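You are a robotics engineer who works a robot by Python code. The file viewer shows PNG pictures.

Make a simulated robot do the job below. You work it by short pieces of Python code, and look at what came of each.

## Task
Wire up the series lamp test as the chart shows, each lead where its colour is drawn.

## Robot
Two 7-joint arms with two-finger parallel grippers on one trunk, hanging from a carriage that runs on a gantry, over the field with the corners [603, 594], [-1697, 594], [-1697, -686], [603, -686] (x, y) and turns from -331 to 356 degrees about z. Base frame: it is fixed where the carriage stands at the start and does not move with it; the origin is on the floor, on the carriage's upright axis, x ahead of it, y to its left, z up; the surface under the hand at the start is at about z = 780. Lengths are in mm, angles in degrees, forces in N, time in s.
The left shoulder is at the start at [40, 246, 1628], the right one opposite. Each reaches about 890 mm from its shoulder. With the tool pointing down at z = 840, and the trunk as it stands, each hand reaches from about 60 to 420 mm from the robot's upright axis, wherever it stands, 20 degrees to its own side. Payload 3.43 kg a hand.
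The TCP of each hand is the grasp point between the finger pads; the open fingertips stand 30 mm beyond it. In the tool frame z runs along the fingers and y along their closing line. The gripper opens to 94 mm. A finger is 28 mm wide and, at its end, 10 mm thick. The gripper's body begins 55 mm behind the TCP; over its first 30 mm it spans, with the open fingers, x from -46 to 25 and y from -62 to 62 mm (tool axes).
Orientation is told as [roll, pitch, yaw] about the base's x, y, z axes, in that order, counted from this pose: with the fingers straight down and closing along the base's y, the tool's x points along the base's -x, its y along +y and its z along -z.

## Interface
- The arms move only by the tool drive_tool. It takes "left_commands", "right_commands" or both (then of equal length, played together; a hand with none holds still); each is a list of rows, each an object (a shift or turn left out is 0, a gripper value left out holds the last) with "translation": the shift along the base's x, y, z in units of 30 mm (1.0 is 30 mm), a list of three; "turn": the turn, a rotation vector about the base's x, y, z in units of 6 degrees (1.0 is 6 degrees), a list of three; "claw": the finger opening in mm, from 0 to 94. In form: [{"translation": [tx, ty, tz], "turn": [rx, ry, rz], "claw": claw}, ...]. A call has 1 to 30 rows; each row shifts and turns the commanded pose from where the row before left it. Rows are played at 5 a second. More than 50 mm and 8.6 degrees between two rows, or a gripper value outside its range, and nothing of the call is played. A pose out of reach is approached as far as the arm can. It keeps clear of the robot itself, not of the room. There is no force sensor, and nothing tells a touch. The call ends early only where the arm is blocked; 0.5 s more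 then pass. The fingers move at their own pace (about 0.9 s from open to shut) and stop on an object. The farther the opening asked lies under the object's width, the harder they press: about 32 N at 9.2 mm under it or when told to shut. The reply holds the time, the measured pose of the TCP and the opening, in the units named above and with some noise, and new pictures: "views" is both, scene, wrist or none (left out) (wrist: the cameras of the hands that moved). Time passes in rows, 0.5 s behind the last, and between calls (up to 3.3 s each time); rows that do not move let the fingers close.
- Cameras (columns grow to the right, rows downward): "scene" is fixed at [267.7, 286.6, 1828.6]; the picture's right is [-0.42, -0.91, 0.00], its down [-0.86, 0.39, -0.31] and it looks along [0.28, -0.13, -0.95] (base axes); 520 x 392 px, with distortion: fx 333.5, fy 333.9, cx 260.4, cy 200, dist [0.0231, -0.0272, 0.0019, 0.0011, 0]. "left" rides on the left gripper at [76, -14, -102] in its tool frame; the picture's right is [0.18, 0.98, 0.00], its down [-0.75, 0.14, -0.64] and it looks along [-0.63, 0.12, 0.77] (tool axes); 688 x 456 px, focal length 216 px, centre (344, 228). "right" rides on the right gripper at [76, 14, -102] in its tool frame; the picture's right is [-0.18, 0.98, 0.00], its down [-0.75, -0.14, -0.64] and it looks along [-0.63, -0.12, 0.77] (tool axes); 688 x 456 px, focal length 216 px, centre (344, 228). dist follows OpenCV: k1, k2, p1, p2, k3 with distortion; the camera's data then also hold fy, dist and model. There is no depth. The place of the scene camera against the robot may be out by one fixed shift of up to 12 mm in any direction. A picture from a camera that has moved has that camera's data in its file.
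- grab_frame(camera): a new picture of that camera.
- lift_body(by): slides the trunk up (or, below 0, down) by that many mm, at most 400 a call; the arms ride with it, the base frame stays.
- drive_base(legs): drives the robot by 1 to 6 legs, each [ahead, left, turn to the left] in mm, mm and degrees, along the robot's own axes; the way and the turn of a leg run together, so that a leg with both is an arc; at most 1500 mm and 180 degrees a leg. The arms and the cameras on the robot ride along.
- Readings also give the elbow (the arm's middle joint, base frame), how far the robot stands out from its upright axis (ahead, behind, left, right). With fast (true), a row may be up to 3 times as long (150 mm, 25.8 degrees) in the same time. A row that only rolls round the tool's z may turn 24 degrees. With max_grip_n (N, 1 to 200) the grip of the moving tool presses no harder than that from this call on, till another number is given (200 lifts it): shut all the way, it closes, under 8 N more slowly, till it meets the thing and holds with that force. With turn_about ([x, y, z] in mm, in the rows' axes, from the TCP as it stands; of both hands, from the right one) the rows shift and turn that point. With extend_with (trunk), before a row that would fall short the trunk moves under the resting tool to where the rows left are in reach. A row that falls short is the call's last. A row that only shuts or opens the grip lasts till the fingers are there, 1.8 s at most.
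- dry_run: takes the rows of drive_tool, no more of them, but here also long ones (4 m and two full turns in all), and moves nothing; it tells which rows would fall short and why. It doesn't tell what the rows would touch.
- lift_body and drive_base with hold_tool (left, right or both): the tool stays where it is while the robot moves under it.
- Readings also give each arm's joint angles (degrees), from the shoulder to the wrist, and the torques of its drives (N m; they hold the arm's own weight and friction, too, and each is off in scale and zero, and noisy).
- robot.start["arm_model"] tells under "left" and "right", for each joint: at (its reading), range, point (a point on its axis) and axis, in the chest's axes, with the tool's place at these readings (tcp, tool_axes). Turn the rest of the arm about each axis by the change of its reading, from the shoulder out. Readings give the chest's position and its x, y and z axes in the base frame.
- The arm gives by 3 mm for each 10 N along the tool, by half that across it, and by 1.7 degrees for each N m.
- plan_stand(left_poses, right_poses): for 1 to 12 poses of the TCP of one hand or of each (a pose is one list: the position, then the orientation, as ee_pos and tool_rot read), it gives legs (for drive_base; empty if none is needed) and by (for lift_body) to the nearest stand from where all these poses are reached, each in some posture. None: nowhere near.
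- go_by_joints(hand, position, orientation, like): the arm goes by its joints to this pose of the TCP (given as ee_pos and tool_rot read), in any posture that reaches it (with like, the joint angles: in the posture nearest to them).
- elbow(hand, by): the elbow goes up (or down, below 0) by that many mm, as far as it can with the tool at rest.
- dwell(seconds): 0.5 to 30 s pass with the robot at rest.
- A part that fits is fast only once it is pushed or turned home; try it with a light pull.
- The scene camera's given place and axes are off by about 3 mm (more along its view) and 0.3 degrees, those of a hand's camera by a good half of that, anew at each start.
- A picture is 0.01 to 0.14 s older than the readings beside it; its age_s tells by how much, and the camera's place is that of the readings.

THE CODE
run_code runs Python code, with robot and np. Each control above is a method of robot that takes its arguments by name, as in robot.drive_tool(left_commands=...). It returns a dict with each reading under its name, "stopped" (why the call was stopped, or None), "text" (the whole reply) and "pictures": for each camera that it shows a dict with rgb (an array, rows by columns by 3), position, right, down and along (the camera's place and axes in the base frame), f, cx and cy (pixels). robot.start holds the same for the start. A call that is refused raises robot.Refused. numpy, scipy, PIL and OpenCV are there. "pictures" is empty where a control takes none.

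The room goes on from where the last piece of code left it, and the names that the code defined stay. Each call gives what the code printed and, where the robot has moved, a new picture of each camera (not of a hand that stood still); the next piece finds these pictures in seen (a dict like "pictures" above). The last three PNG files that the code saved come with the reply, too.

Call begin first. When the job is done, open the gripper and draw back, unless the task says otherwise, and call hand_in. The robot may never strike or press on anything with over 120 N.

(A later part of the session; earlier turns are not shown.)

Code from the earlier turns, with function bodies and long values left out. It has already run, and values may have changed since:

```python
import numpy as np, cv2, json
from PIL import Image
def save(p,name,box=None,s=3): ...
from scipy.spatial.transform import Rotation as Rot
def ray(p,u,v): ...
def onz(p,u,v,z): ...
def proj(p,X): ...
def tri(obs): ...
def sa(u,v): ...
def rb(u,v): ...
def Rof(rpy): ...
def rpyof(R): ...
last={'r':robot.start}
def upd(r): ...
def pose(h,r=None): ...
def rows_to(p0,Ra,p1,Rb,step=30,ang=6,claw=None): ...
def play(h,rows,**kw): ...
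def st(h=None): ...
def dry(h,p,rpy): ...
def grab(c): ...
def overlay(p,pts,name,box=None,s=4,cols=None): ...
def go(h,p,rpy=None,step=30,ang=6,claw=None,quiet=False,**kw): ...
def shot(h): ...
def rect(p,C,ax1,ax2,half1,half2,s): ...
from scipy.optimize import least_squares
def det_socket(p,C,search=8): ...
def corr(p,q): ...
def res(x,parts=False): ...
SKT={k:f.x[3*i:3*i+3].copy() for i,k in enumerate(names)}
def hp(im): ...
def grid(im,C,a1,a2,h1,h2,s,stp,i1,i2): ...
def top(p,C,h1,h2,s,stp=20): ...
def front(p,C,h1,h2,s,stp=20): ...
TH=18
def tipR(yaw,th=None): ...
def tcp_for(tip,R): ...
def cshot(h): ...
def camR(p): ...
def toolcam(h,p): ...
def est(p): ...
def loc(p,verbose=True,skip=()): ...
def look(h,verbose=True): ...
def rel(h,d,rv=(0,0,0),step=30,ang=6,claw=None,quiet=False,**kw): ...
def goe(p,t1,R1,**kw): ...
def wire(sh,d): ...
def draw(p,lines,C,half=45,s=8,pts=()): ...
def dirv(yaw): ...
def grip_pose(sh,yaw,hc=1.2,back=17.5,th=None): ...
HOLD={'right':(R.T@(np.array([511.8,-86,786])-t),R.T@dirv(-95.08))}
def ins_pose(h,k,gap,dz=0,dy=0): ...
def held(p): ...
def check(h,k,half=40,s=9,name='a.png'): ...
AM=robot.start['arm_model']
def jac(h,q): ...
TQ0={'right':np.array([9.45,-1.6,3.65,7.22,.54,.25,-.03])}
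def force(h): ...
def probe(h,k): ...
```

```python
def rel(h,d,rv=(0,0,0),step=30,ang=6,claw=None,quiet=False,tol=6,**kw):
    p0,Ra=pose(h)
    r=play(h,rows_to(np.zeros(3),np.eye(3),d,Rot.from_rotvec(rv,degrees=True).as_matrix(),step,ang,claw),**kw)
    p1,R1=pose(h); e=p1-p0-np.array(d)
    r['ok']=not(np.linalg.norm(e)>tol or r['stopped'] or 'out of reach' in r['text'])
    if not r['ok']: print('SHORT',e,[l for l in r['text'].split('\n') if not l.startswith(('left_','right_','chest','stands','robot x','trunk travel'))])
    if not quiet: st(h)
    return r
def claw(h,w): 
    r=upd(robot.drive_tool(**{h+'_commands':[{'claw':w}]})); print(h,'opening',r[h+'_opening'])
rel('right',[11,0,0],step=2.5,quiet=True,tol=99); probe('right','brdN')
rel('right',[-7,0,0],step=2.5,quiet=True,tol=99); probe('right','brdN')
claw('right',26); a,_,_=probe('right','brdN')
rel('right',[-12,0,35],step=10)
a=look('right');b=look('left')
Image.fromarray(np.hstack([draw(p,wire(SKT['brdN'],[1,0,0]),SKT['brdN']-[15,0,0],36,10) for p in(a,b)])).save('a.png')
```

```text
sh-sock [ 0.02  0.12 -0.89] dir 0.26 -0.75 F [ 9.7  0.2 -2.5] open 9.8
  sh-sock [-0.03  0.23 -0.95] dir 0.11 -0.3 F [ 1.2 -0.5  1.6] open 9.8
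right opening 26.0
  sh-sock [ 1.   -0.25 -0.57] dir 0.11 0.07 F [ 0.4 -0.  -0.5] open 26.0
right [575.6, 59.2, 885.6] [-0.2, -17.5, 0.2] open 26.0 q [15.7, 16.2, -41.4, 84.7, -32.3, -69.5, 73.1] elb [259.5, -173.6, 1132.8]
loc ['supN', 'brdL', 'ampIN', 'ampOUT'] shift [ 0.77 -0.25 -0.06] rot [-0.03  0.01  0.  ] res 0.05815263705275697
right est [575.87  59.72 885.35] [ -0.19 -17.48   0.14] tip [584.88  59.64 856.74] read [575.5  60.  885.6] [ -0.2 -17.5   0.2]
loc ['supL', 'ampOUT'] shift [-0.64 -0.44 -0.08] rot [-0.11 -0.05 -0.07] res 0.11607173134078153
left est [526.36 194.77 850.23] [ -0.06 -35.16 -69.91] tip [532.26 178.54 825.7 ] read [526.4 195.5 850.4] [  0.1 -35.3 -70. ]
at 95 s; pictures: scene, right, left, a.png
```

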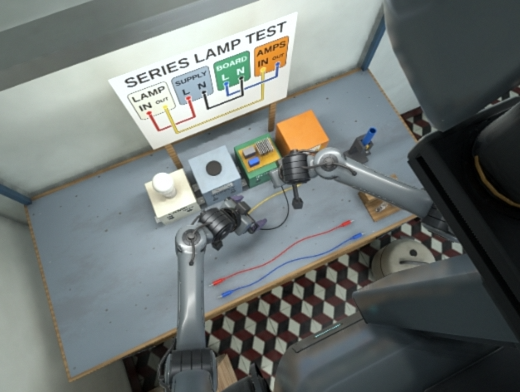

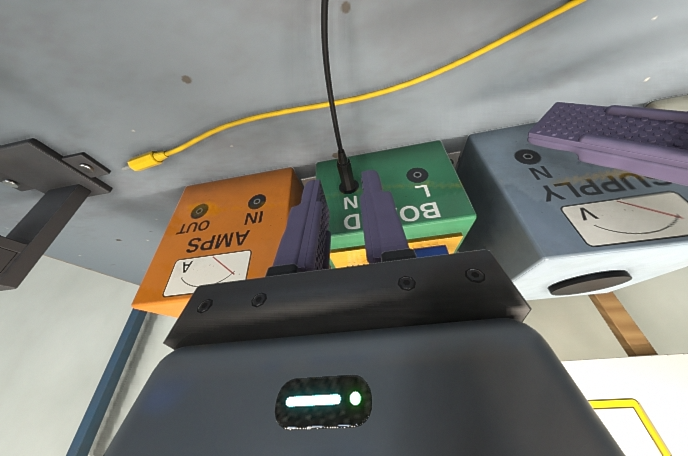

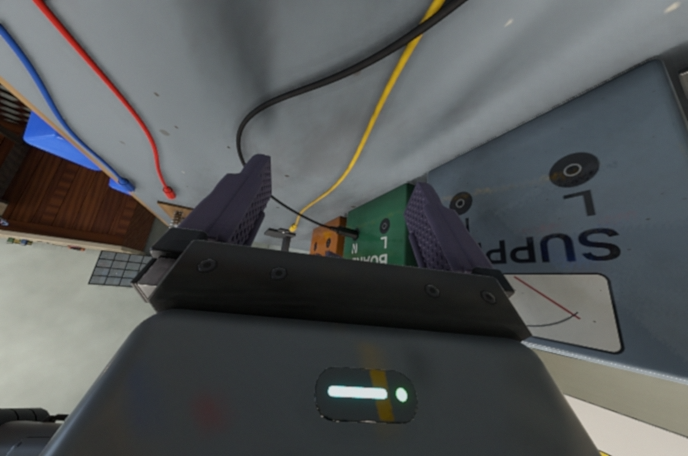

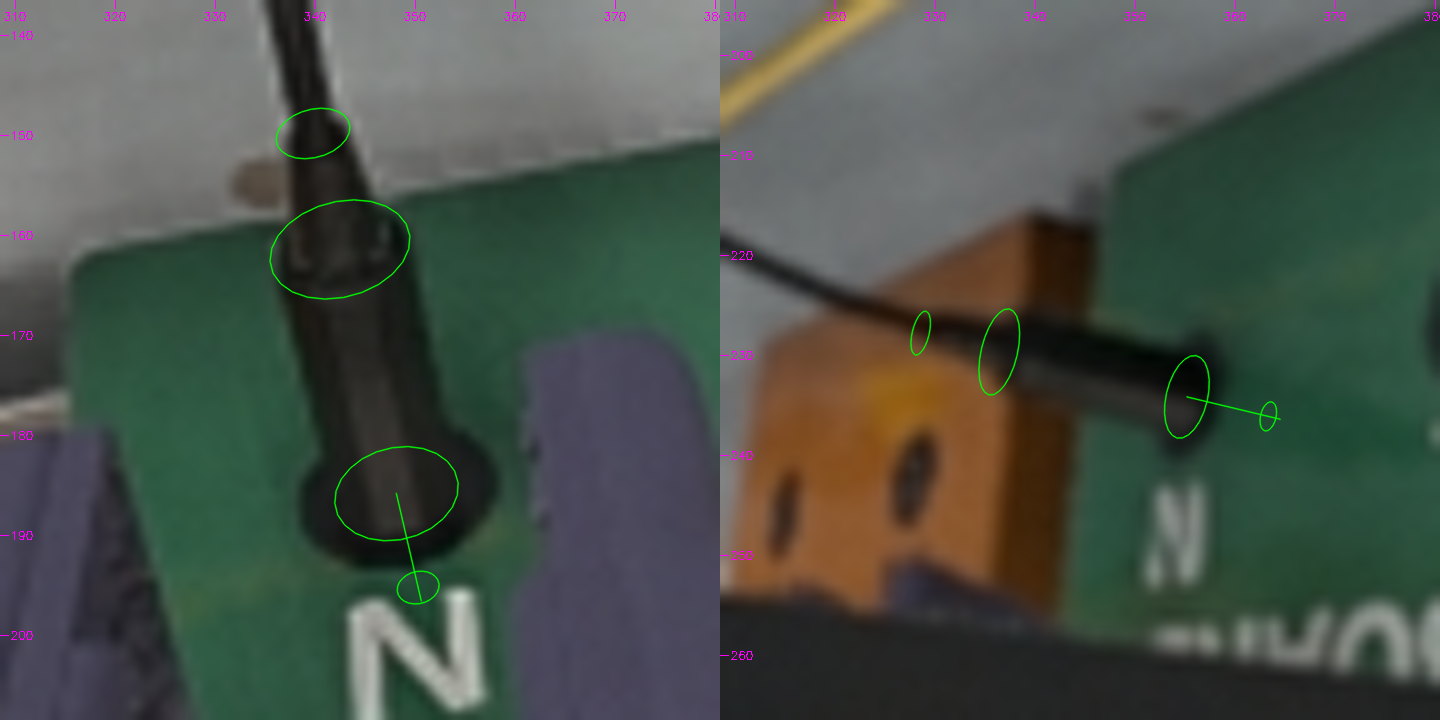

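```python
def onx(p,u,v,x):
    o,d=ray(p,u,v); return o+d*(x-o[0])/d[0]
tc=toolcam('right',a)
for uv in [(164,343),(198,286),(490,250),(529,308),(175,349),(520,321),(104,455),(623,455)]: print(uv,onx(tc,*uv,25))
rel('right',[-60,-30,30],claw=94)
go('left',[510,300,900],[0,-25,-10],claw=24)
go('left',[500,350,880],[0,-18,60])
go('right',[480,100,900],[0,-35,70])
b=look('left');a=look('right')
Image.fromarray(top(b,[545,380,786],70,55,6,10)).save('a.png')
overlay(a,[],'b.png',(150,60,550,320),3)
```

```text
(164, 343) [ 25.   -46.11 -74.92]
(198, 286) [ 25.   -46.25 -56.47]
(490, 250) [ 25.    47.1  -56.72]
(529, 308) [ 25.    46.55 -74.72]
(175, 349) [ 25.   -41.47 -76.8 ]
(520, 321) [ 25.    43.12 -77.4 ]
(104, 455) [ 25.   -44.33 -96.2 ]
(623, 455) [ 25.    45.24 -97.58]
right [516.5, 29.6, 915.8] [-0.1, -17.8, 0.2] open 93.7 q [4.8, 21.1, -34.5, 101.4, -39.5, -75.2, 77.1] elb [199.0, -204.2, 1123.0]
left [510.1, 300.8, 900.0] [-0.1, -25.0, -9.8] open 23.7 q [-12.6, 14.1, -22.9, 105.3, -0.9, -64.1, 18.5] elb [104.1, 464.1, 1114.6]
left [501.0, 350.0, 879.0] [-0.2, -17.7, 59.9] open 23.7 q [2.4, 16.0, -43.4, 92.4, 54.7, -85.1, 49.2] elb [186.6, 469.1, 1113.4]
right [480.1, 101.5, 899.4] [-0.2, -34.5, 69.8] open 93.7 q [16.2, 34.3, -55.0, 98.2, -40.1, -30.0, 32.3] elb [248.0, -265.3, 1167.8]
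loc ['lampIN', 'lampOUT', 'supL'] shift [-0.33 -0.05 -0.85] rot [0.03 0.02 0.04] res 0.024234639227699972
left est [500.33 349.31 880.16] [ -0.09 -17.68  59.81] tip [504.96 357.16 851.57] read [501.8 349.3 879.5] [ -0.2 -17.7  59.8]
loc ['supN', 'brdL'] shift [-0.33  0.12  0.59] rot [-0.04  0.05 -0.01] res 0.11042569890582854
right est [479.85 102.02 899.91] [ -0.23 -34.58  69.78] tip [485.84 117.96 875.21] read [480.1 101.7 899.4] [ -0.2 -34.5  69.8]
at 106 s; pictures: scene, right, left, a.png, b.png
```

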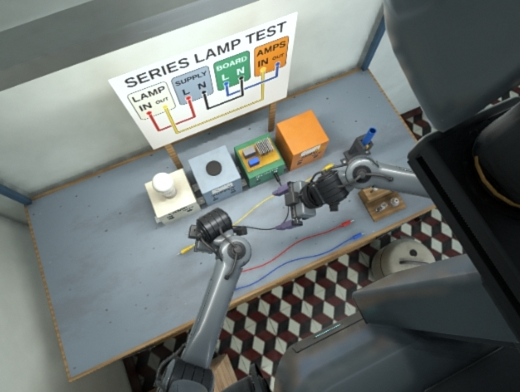

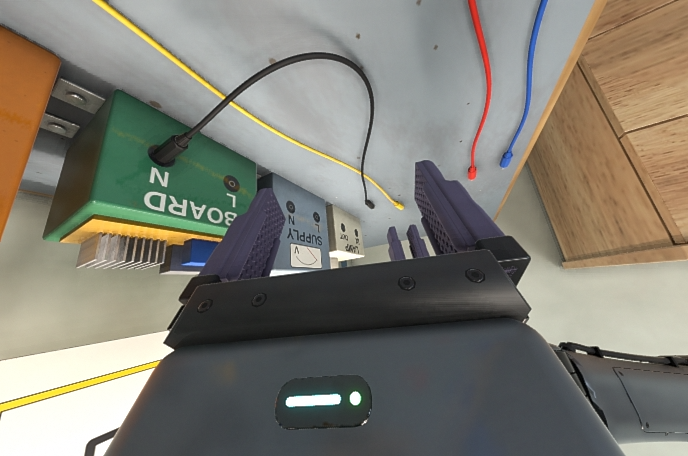

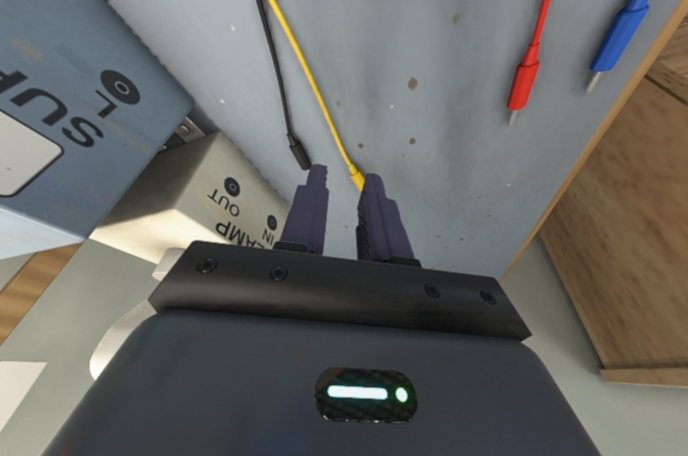

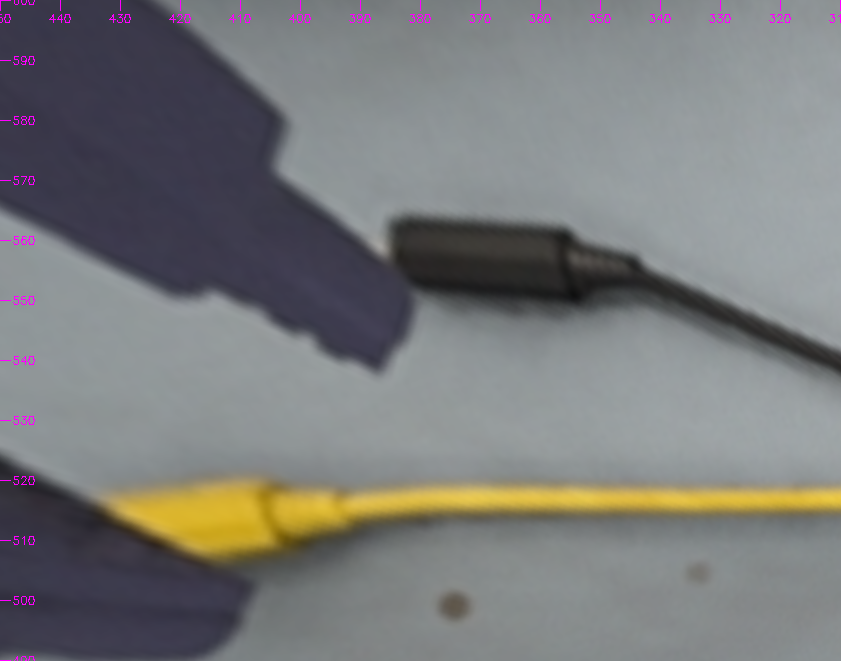

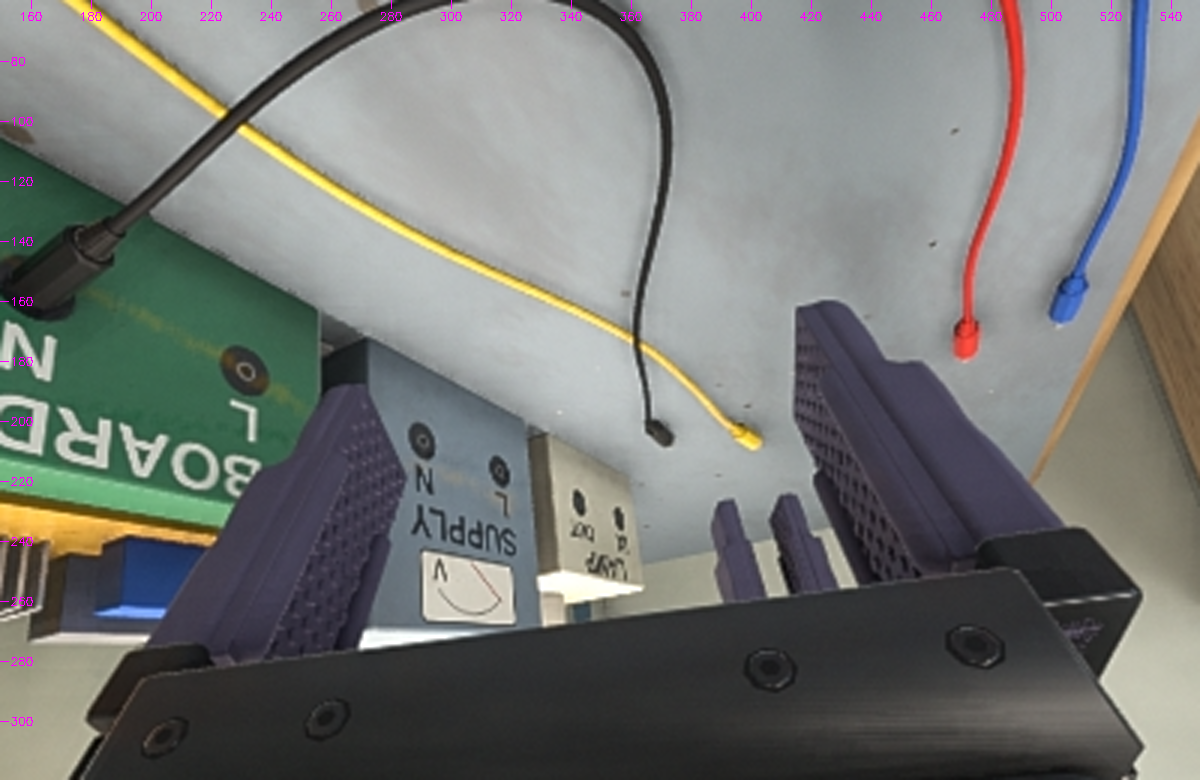

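```python
SH=np.array([558.2,383.5,786]);YAW=85.5
t,R=grip_pose(SH,YAW)
go('left',t+[-25,0,50],rpyof(R),claw=22)
go('left',t+[0,0,30],rpyof(R),step=10)
go('right',[505,110,905],[0,-55,70])
b=look('left');a=look('right')
Image.fromarray(draw(b,wire(SH,dirv(YAW)),SH-10*dirv(YAW),40,9)).save('a.png')
tt,RR=est(b)
overlay(a,[tt+RR@[x,y,z] for x in(25,) for y in(-47,47) for z in(-56,-75,-97)],'b.png',(250,120,470,290),6)
```

```text
left [531.2, 356.3, 864.4] [0.1, -18.0, 85.6] open 21.9 q [10.7, 9.0, -41.2, 76.8, 62.7, -89.0, 62.0] elb [233.5, 428.7, 1116.8]
left [554.5, 356.4, 843.2] [0.2, -17.9, 85.5] open 21.9 q [12.0, 3.0, -33.0, 68.3, 55.8, -81.7, 62.0] elb [243.4, 394.0, 1120.3]
right [505.1, 109.7, 903.1] [-0.3, -55.2, 70.5] open 93.7 q [12.0, 34.5, -51.7, 90.6, -29.5, -4.5, 20.8] elb [230.1, -268.9, 1160.8]
loc ['lampIN', 'lampOUT'] shift [-0.58  0.31 -0.45] rot [0.02 0.03 0.01] res 0.04944112337000206
left est [554.28 356.9  844.25] [  0.2  -17.92  85.61] tip [554.89 366.11 815.71] read [554.8 356.3 843.2] [  0.1 -18.   85.7]
loc ['supL', 'supN', 'brdL'] shift [-0.68 -0.15 -0.02] rot [0.04 0.07 0.01] res 0.09730748959654534
right est [504.1  109.95 903.62] [ -0.26 -55.07  70.5 ] tip [512.44 133.08 886.44] read [505.1 109.6 903.3] [ -0.3 -55.1  70.5]
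at 111 s; pictures: scene, right, left, a.png, b.png
```

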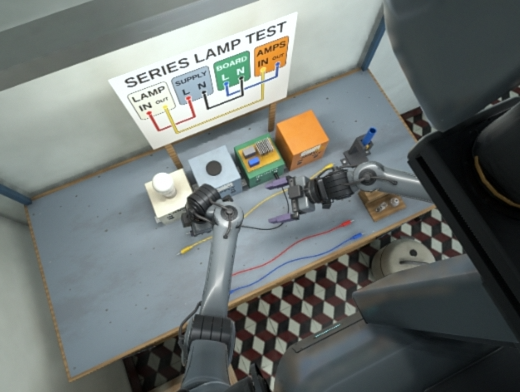

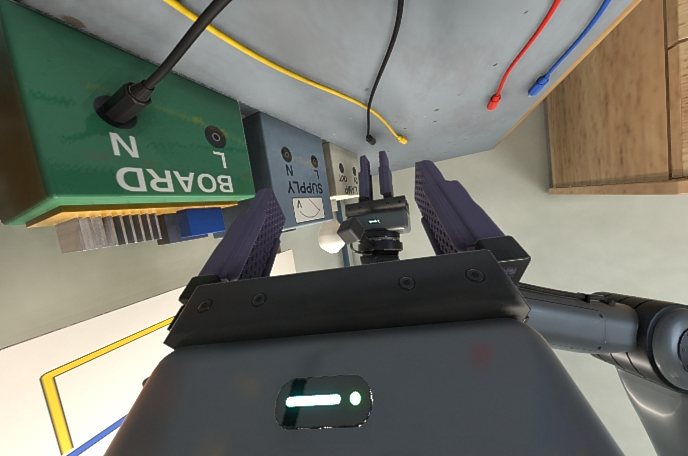

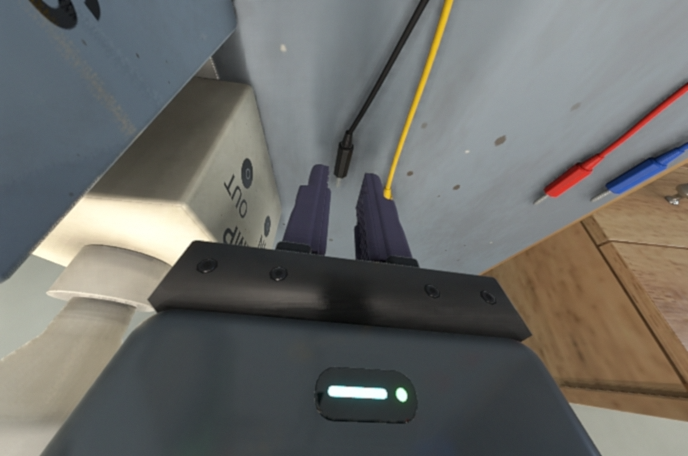

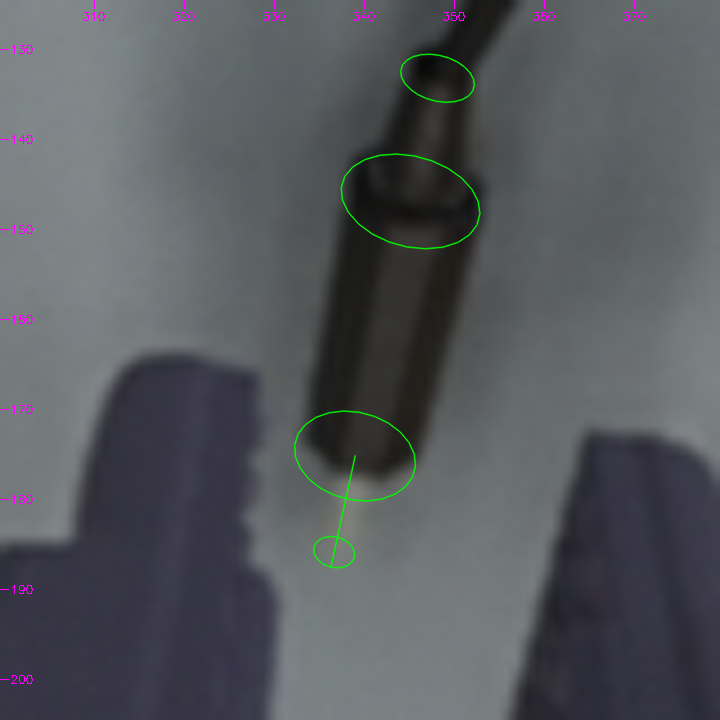

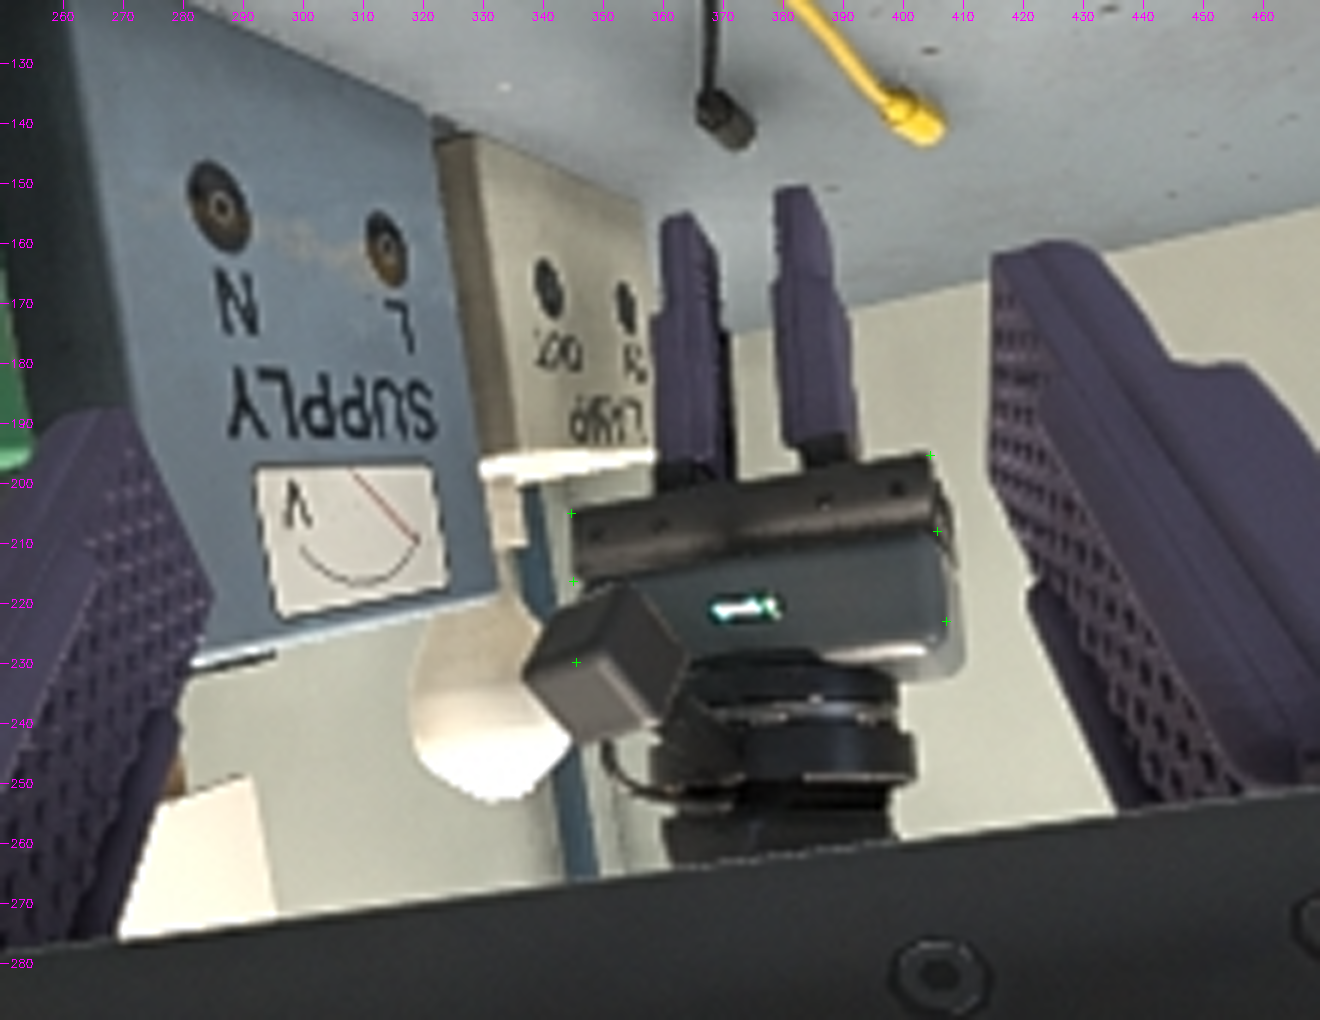

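```python
from scipy.optimize import minimize
def projN(p,X):
    X=np.asarray(X,float)-p['position']; z=X@p['along']
    return np.c_[p['cx']+p['f']*(X@p['right'])/z,p['cy']+p['f']*(X@p['down'])/z]
def plugmask(p,sh,d,box,s):
    d=np.array(d,float);a=np.cross(d,[0,0,1]);a/=np.linalg.norm(a);b=np.cross(a,d)
    th=np.radians(np.arange(8)*45+22.5)
    ring=lambda s_,r:sh+s_*d+r*(np.outer(np.cos(th),a)+np.outer(np.sin(th),b))
    m=np.zeros(((box[3]-box[1])*s,(box[2]-box[0])*s),np.uint8)
    for X in(np.r_[ring(0,5.75),ring(-28,5.75)],np.r_[ring(-28,4.4),ring(-38,2.7)]):
        P_=(projN(p,X)-box[:2]+.5)*s-.5
        cv2.fillConvexPoly(m,cv2.convexHull(np.round(P_*16).astype(np.int32)),255,cv2.LINE_AA,4)
    return m/255.
def plugness(im,col):
    im=im.astype(float);r,g,b=im[...,0],im[...,1],im[...,2];s=im.sum(2)+30
    if col=='black': return np.clip((75-im.max(2))/15,-1,1)*np.where(b-g>8,0,1)
    v={'red':(r-g)/s-.2,'yellow':((r+g)/2-b)/s-.14,'blue':(b-r)/s-.17}[col]
    return np.clip(v/.07,-1,1)
def fitplug(p,sh,yaw,col,rng=6,name='a.png',z=785.8):
    sh=np.array([sh[0],sh[1],z]);u,v=proj(p,sh-16*dirv(yaw));s=3;H=55
    box=np.array([max(0,int(u-H)),max(0,int(v-H)),min(688,int(u+H)),min(456,int(v+H))])
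    im=cv2.resize(p['rgb'][box[1]:box[3],box[0]:box[2]],None,fx=s,fy=s,interpolation=cv2.INTER_CUBIC)
    W=plugness(im,col)
    fs=lambda q:-(plugmask(p,sh+[q[0],q[1],0],dirv(yaw+q[2]),box,s)*W).sum()
    c=[(x,y,w) for x in np.arange(-rng,rng+.1,2) for y in np.arange(-rng,rng+.1,2) for w in(-8,0,8)]
    q=np.array(min(c,key=fs),float)
    g=minimize(fs,q,method='Nelder-Mead',options=dict(initial_simplex=q+np.r_[[[0,0,0]],np.diag([1.5,1.5,4])],xatol=.03,fatol=.5))
    sh=sh+[g.x[0],g.x[1],0];yaw=yaw+g.x[2]
    print('plug',sh,round(yaw,2),'fill',round(-g.fun/plugmask(p,sh,dirv(yaw),box,s).sum(),2))
    if name: Image.fromarray(draw(p,wire(sh,dirv(yaw)),sh-12*dirv(yaw),42,8)).save(name)
    return sh,yaw
SH,YAW=fitplug(b,SH,YAW,'black')
t,R=grip_pose(SH,YAW)
goe(b,t+[0,0,12],R,step=8)
b=look('left'); SH,YAW=fitplug(b,SH,YAW,'black',2,'b.png')
```

```text
plug [557.77 380.42 785.8 ] 85.33 fill 0.96
left [556.7, 354.5, 825.1] [0.2, -18.1, 85.1] open 21.9 q [11.9, 0.3, -29.7, 64.0, 52.2, -76.9, 63.1] elb [243.6, 383.8, 1119.4]
loc ['lampOUT'] shift [-0.36  0.47  0.38] rot [-0.02  0.01 -0.01] res 0.01658833307499208
left est [555.82 354.02 825.51] [  0.33 -18.07  85.11] tip [556.44 363.3  796.99] read [556.4 354.5 825.1] [  0.2 -18.1  85.1]
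plug [557.67 369.6  785.8 ] 82.56 fill 0.87
at 112 s; pictures: scene, left, a.png, b.png
```

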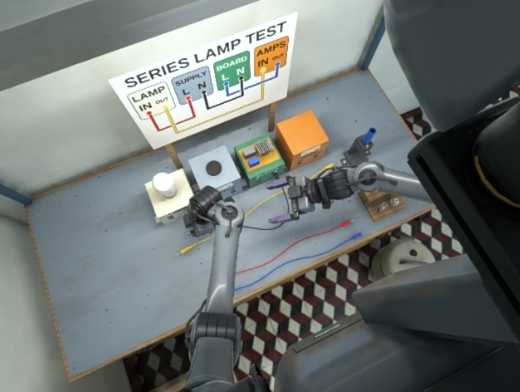

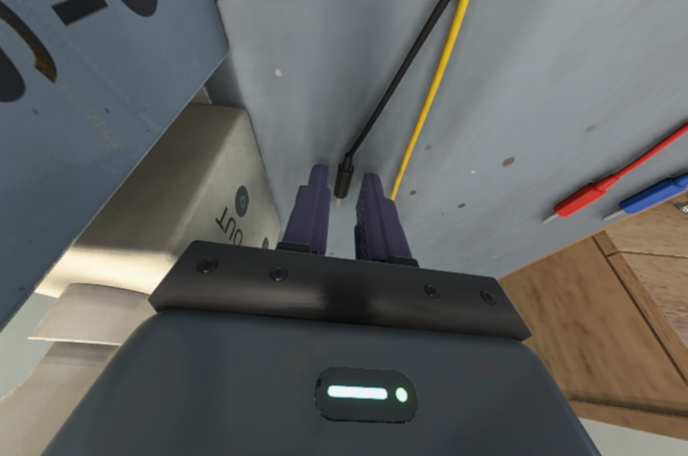

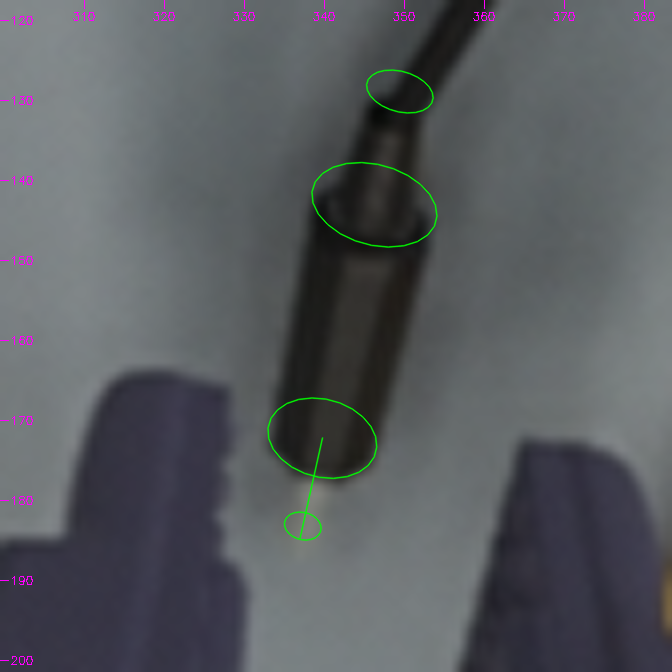

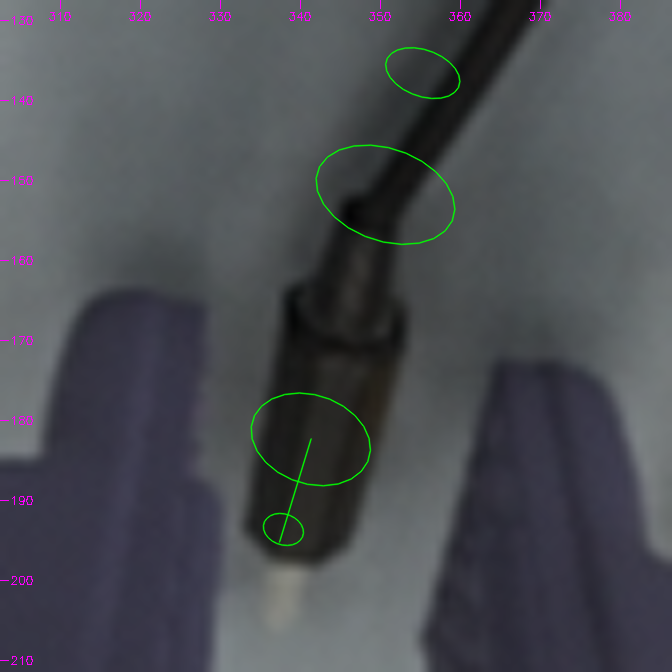

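```python
_pn=plugness
def plugness(im,col):
    if col=='black':
        im=im.astype(float); g=im[...,1]; th=0.58*np.median(g)
        return np.clip((th-g)/10,-1,1)*np.where(im[...,2]-g>8,0,1)
    return _pn(im,col)
SH,YAW=fitplug(b,[557.8,381,786],85.3,'black',2,'b.png')
print(SH,YAW)
assert abs(SH[1]-381)<1.5 and abs(YAW-85.3)<2
def do_grip(h,p,SH,YAW,col,lift=30):
    t,R=grip_pose(SH,YAW)
    goe(p,t,R,step=6)
    c0=look(h); 
    claw(h,0); c1=look(h)
    t,R=est(c1); s=R.T@(np.array([SH[0],SH[1],785.9])-t); d=R.T@dirv(YAW); print('in hand',s,d)
    s[1]=0;d[1]=0;d/=np.linalg.norm(d);HOLD[h]=(s,d)
    rel(h,[0,0,lift],step=10); c2=look(h)
    Image.fromarray(np.hstack([overlay(x,[],None,(310,140,380,240),7) for x in(c0,c1,c2)])).save('a.png')
    return c0,c1,c2
c0,c1,c2=do_grip('left',b,SH,YAW,'black')
```

```text
plug [557.93 380.29 785.8 ] 85.43 fill 0.7
[557.93 380.29 785.8 ] 85.42757558455209
left [555.6, 354.3, 813.5] [-0.3, -17.8, 85.2] open 21.9 q [11.5, -1.1, -27.4, 62.1, 49.9, -73.9, 64.0] elb [245.2, 376.0, 1117.7]
loc ['lampOUT'] shift [ 0.45 -0.19  0.08] rot [ 0.   -0.02  0.  ] res 0.011517920046543395
left est [554.68 352.73 814.68] [ -0.17 -17.85  85.24] tip [555.53 361.89 786.12] read [555.7 354.2 813.6] [ -0.3 -17.8  85.2]
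left opening 9.8
loc ['lampOUT'] shift [ 0.5  -0.24  0.05] rot [ 0.   -0.02  0.  ] res 0.012774216090576829
left est [554.64 352.82 814.69] [ -0.17 -17.87  85.23] tip [555.49 361.98 786.14] read [555.7 354.3 813.6] [ -0.3 -17.9  85.2]
in hand [-17.49  -0.9   35.89] [-0.95  0.    0.31]
left [558.7, 355.3, 844.6] [-0.3, -17.8, 85.2] open 9.8 q [11.8, 2.6, -32.9, 68.5, 56.3, -81.0, 61.2] elb [246.5, 394.7, 1114.5]
loc ['lampIN', 'lampOUT'] shift [0.29 0.31 0.55] rot [-0.01  0.01 -0.03] res 0.0627729338291374
left est [555.09 354.07 844.47] [ -0.23 -17.82  85.26] tip [555.98 363.21 815.91] read [558.8 355.4 844.5] [ -0.3 -17.8  85.2]
at 116 s; pictures: scene, left, b.png, a.png
```

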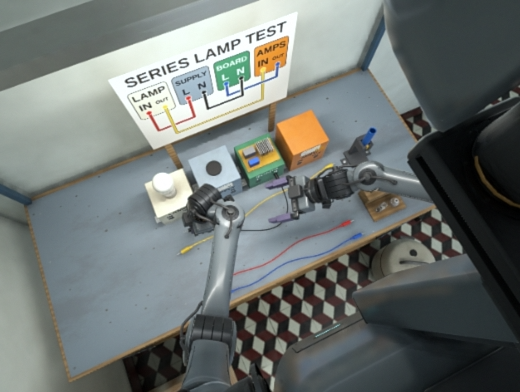

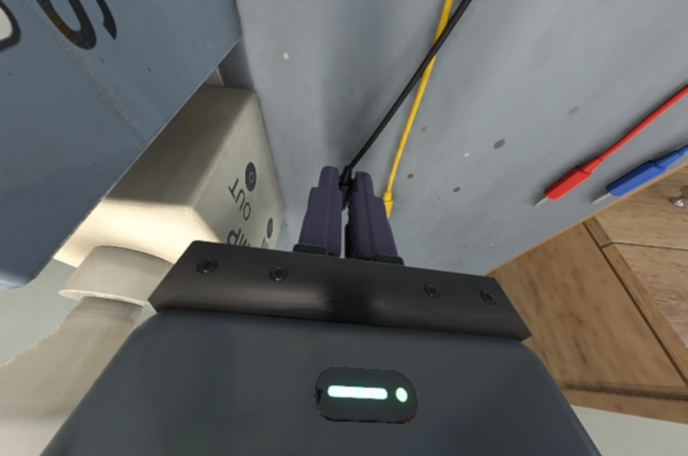

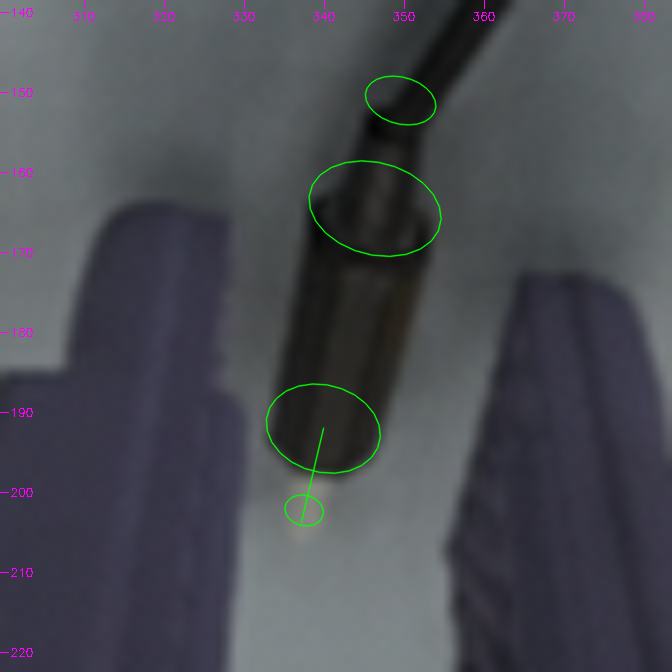

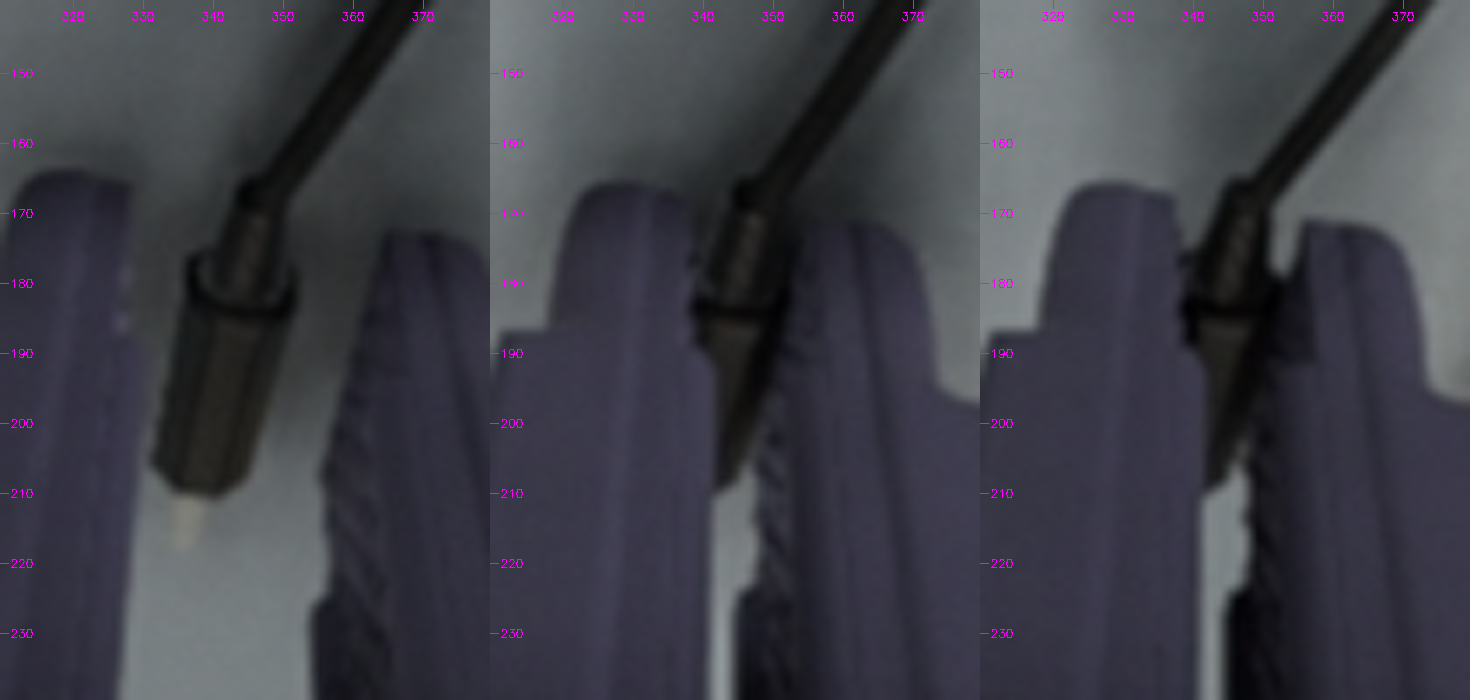

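```python
go('right',[520,55,878],[0,-35,70])
go('left',[525,335,855],[0,-TH,75],step=20)
go('left',[520,260,860],[0,-TH,35],step=20)
t,R=ins_pose('left','supN',42)
go('left',t,rpyof(R),step=20)
a,b=check('left','supN')
```

```text
right [519.7, 56.2, 879.5] [0.4, -35.1, 69.9] open 93.7 q [19.5, 35.6, -53.6, 88.8, -41.9, -20.4, 28.5] elb [263.5, -274.1, 1177.1]
left [522.0, 332.9, 855.3] [-0.2, -18.0, 75.3] open 9.8 q [7.9, 7.8, -42.2, 78.4, 59.9, -84.1, 56.7] elb [218.1, 420.6, 1112.3]
left [520.7, 259.4, 859.9] [0.3, -18.4, 34.6] open 9.8 q [4.3, 8.5, -46.4, 85.4, 41.9, -76.1, 40.1] elb [196.8, 423.7, 1107.3]
left [543.7, 208.9, 850.1] [-0.4, -17.7, 0.4] open 9.8 q [3.2, 4.6, -37.8, 82.8, 13.8, -67.8, 25.4] elb [192.6, 406.0, 1108.8]
loc ['lampIN', 'lampOUT'] shift [-0.33  0.36  0.06] rot [ 0.    0.04 -0.01] res 0.016320503822043975
left est [544.85 208.36 850.42] [ -0.29 -17.79   0.57] tip [554.02 208.3  821.85] read [543.9 209.1 850.1] [ -0.4 -17.7   0.4]
loc ['supN', 'ampIN'] shift [-1.31  0.11 -0.35] rot [-0.05  0.06  0.07] res 0.09624929342891164
right est [519.14  56.29 878.57] [  0.44 -35.17  69.88] tip [524.87  72.6  854.04] read [519.6  56.1 879.5] [  0.4 -35.1  69.9]
shoulder-socket [-41.94   0.79  -0.33] dir 0.48 -0.08 tip-socket [-25.94   0.92  -0.35]
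at 122 s; pictures: scene, right, left, a.png
```

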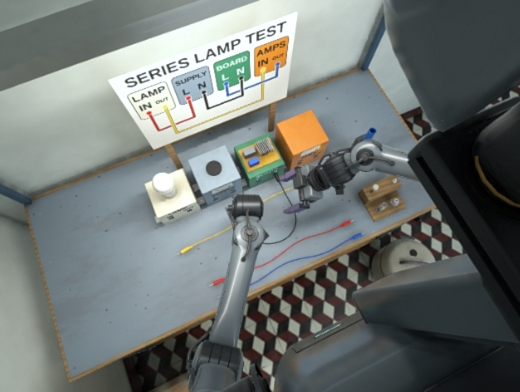

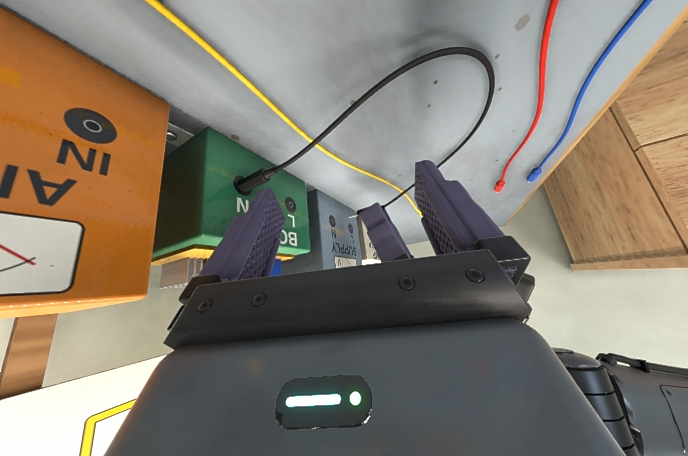

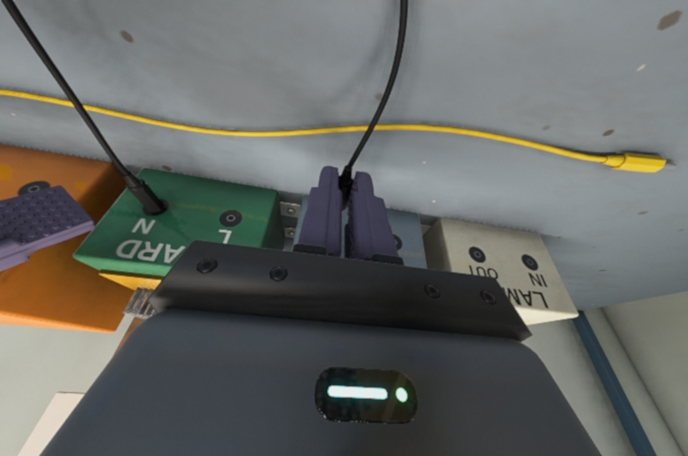

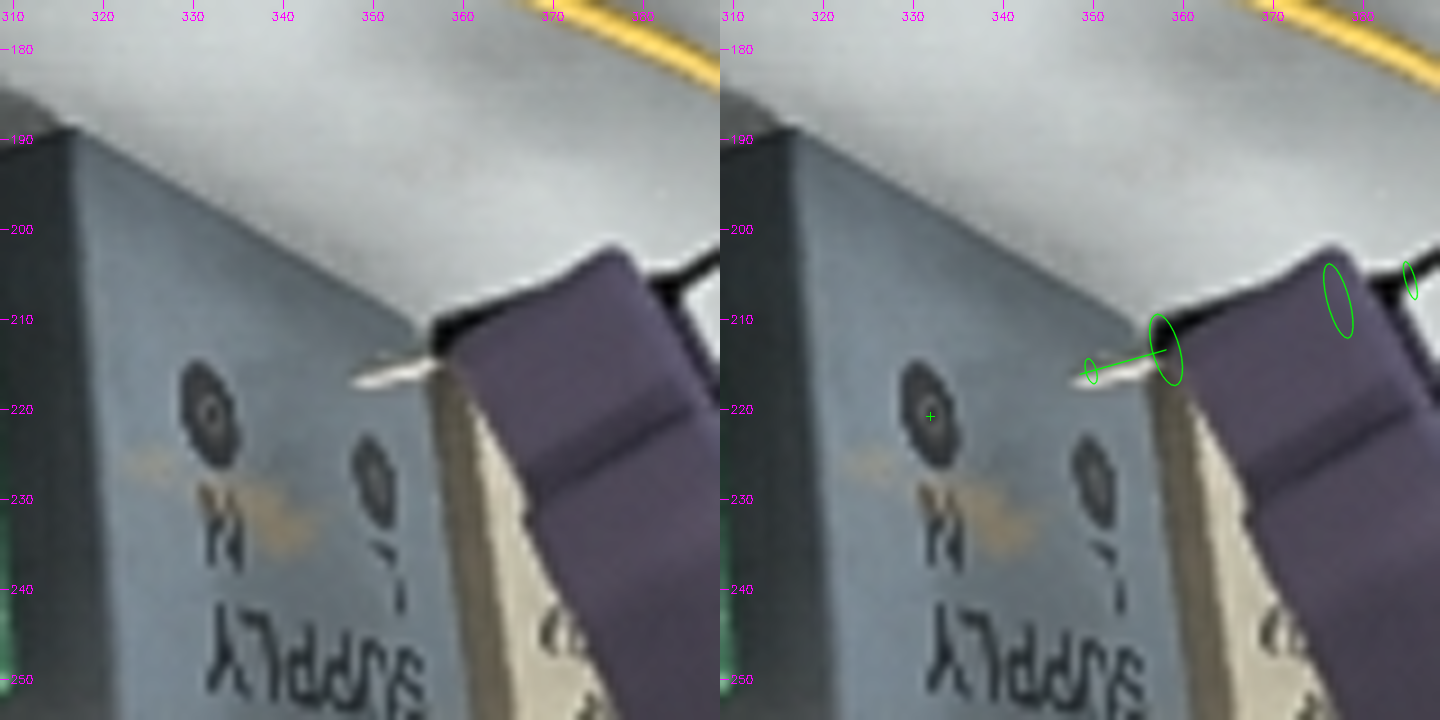

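```python
print(det_socket(a,SKT['brdL'],3))
def loc(p,verbose=True,skip=()):
    ob=[]
    for k,X in SKT.items():
        if k in skip or k in USED: continue
        d=X-p['position']
        if d@p['along']<20 or np.linalg.norm(d)>420: continue
        uv=proj(p,X)
        if not(12<uv[0]<676 and 12<uv[1]<330): continue
        uv,Y,q,rms,rad=det_socket(p,X,3)
        if q>9 and rms<.3 and abs(rad-8.8)<.45: ob.append((k,uv))
    if not ob:
        if verbose: print('loc: no sockets')
        return p
    fr=lambda e:np.concatenate([np.concatenate([proj(corr(p,e),SKT[k])-uv for k,uv in ob])/.12,e/np.array([.55]*3+[.07]*3)])
    g=least_squares(fr,np.zeros(6))
    if verbose: print('loc',[k for k,_ in ob],'shift',camR(p)@g.x[:3],'rot',g.x[3:],'res',(np.abs(g.fun[:-6]).max()*.12).round(2))
    return corr(p,g.x)
USED={'brdN'}
s,d=HOLD['left']; HOLD['left']=(s+.6*d+np.array([-.31,0,-.95])*.3,d)
a=look('left')
t,R=ins_pose('left','supN',20)
goe(a,t,R,step=8)
a,b=check('left','supN',half=30,s=12)
```

```text
(array([230.51, 217.77]), array([614.35, 120.17, 822.13]), np.float64(41.32767474587106), np.float64(0.32705593186262166), np.float64(8.848599098748059))
loc ['lampIN', 'lampOUT'] shift [-0.44  0.39  0.04] rot [ 0.    0.05 -0.  ] res 0.02
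left est [544.72 208.43 850.38] [ -0.27 -17.78   0.57] tip [553.88 208.39 821.81] read [543.8 209.2 850.1] [ -0.2 -17.8   0.4]
left [566.0, 207.8, 851.5] [0.2, -17.9, -0.2] open 9.8 q [6.0, 3.1, -36.5, 79.2, 12.4, -67.4, 24.8] elb [211.7, 395.9, 1108.6]
loc ['lampIN', 'lampOUT', 'supL', 'brdL'] shift [0.04 0.08 0.22] rot [-0.02  0.05  0.01] res 0.05
left est [565.68 208.31 850.8 ] [  0.26 -17.9   -0.17] tip [574.9  208.42 822.25] read [565.7 207.9 851.3] [  0.2 -17.9  -0.2]
loc ['ampIN'] shift [-0.58  0.34 -0.83] rot [0.02 0.03 0.04] res 0.02
right est [519.89  56.53 877.92] [  0.41 -35.08  69.88] tip [525.62  72.8  853.37] read [519.6  56.1 879.4] [  0.4 -35.1  69.9]
shoulder-socket [-20.46   0.72   0.4 ] dir -0.09 0.02 tip-socket [-4.46  0.7   0.41]
at 124 s; pictures: scene, left, a.png
```

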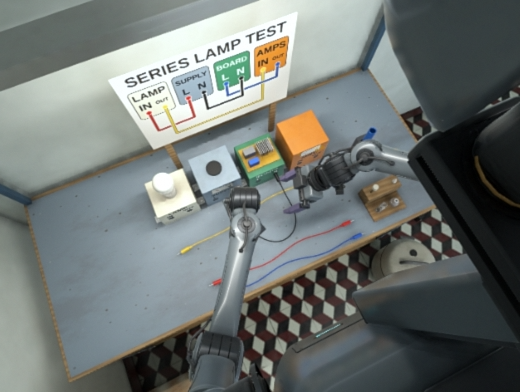

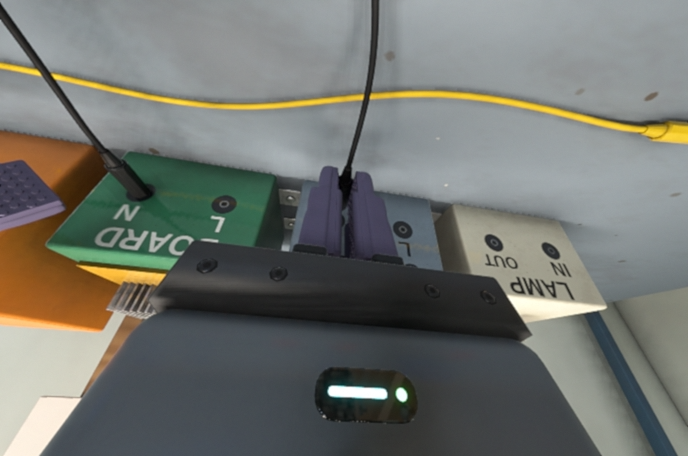

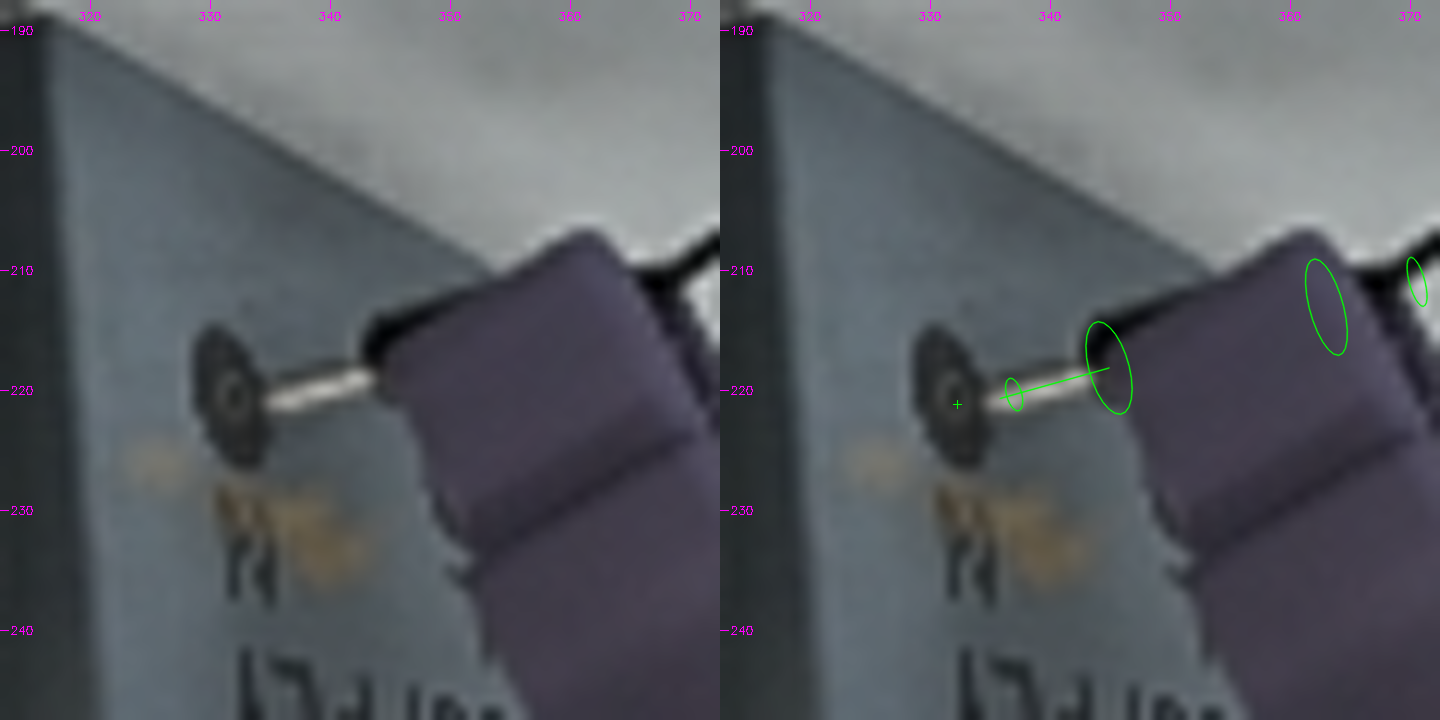

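```python
def zero(h,n=4):
    T=[]
    for i in range(n): upd(robot.drive_tool(**{h+'_commands':[{}]})); T.append(last['r'][h+'_joint torques'])
    TQ0[h]=np.mean(T,0)
def push(h,k,dy,dz):
    rel(h,[1,dy,dz],quiet=True); zero(h,3); _,e,F=probe(h,k)
    still=0
    for i in range(16):
        x0=e[0]
        rel(h,[3,0,0],step=1.5,quiet=True,tol=99); _,e,F=probe(h,k)
        if e[0]<-10 and F[0]>8: print('EARLY RESISTANCE'); return False
        if F[0]>13.5: break
    return e[0]>-1.8
ok=push('left','supN',-.7,-.9); print(ok)
a,b=check('left','supN',half=30,s=12)
```

```text
sh-sock [-19.62   0.33  -0.73] dir -0.05 -0.03 F [-0.1 -0.1 -0.2] open 9.8
  sh-sock [-16.49   0.05  -0.92] dir -0.08 0.0 F [-0.2  0.2  0.4] open 9.8
  sh-sock [-13.92  -0.15  -0.58] dir -0.05 0.0 F [ 0.2 -0.7 -0.5] open 9.8
  sh-sock [-11.34   0.17  -0.42] dir 0.04 0.09 F [ 2.3 -1.3 -2.4] open 9.8
  sh-sock [-8.85  0.3  -0.52] dir 0.03 -0.06 F [ 2.5 -1.  -0.8] open 9.8
  sh-sock [-6.43  0.12 -0.46] dir 0.04 -0.16 F [ 3.5 -1.6 -2.1] open 9.8
  sh-sock [-5.56  0.19 -1.3 ] dir -0.0 -0.25 F [ 5.9 -2.  -2. ] open 9.8
  sh-sock [-4.56  0.2  -1.52] dir -0.02 -0.61 F [ 9.4 -2.3 -2.7] open 9.8
  sh-sock [-0.95  0.17 -1.61] dir 0.0 -0.68 F [ 9.5 -1.9 -2.5] open 9.8
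  sh-sock [-0.02  0.21 -1.86] dir 0.01 -0.81 F [12.6 -2.7 -4.1] open 9.8
  sh-sock [ 0.07  0.24 -2.02] dir -0.07 -1.24 F [17.1 -1.6 -5.3] open 9.8
True
loc ['lampIN', 'lampOUT', 'supL', 'brdL'] shift [ 0.06 -0.42 -0.26] rot [ 0.01 -0.05  0.02] res 0.02
left est [586.84 207.72 848.98] [  0.46 -16.63  -0.21] tip [595.42 207.93 820.23] read [587.2 206.3 847.9] [  0.4 -16.7  -0.2]
loc ['ampIN'] shift [-0.54  0.38 -0.75] rot [0.02 0.03 0.04] res 0.02
right est [520.21  56.88 877.94] [  0.55 -35.07  69.78] tip [525.9   73.16 853.39] read [519.8  55.8 877.1] [  0.4 -35.2  69.8]
shoulder-socket [ 0.06  0.24 -2.04] dir -0.07 -1.24 tip-socket [16.06  0.22 -2.38]
at 137 s; pictures: scene, left, a.png
```

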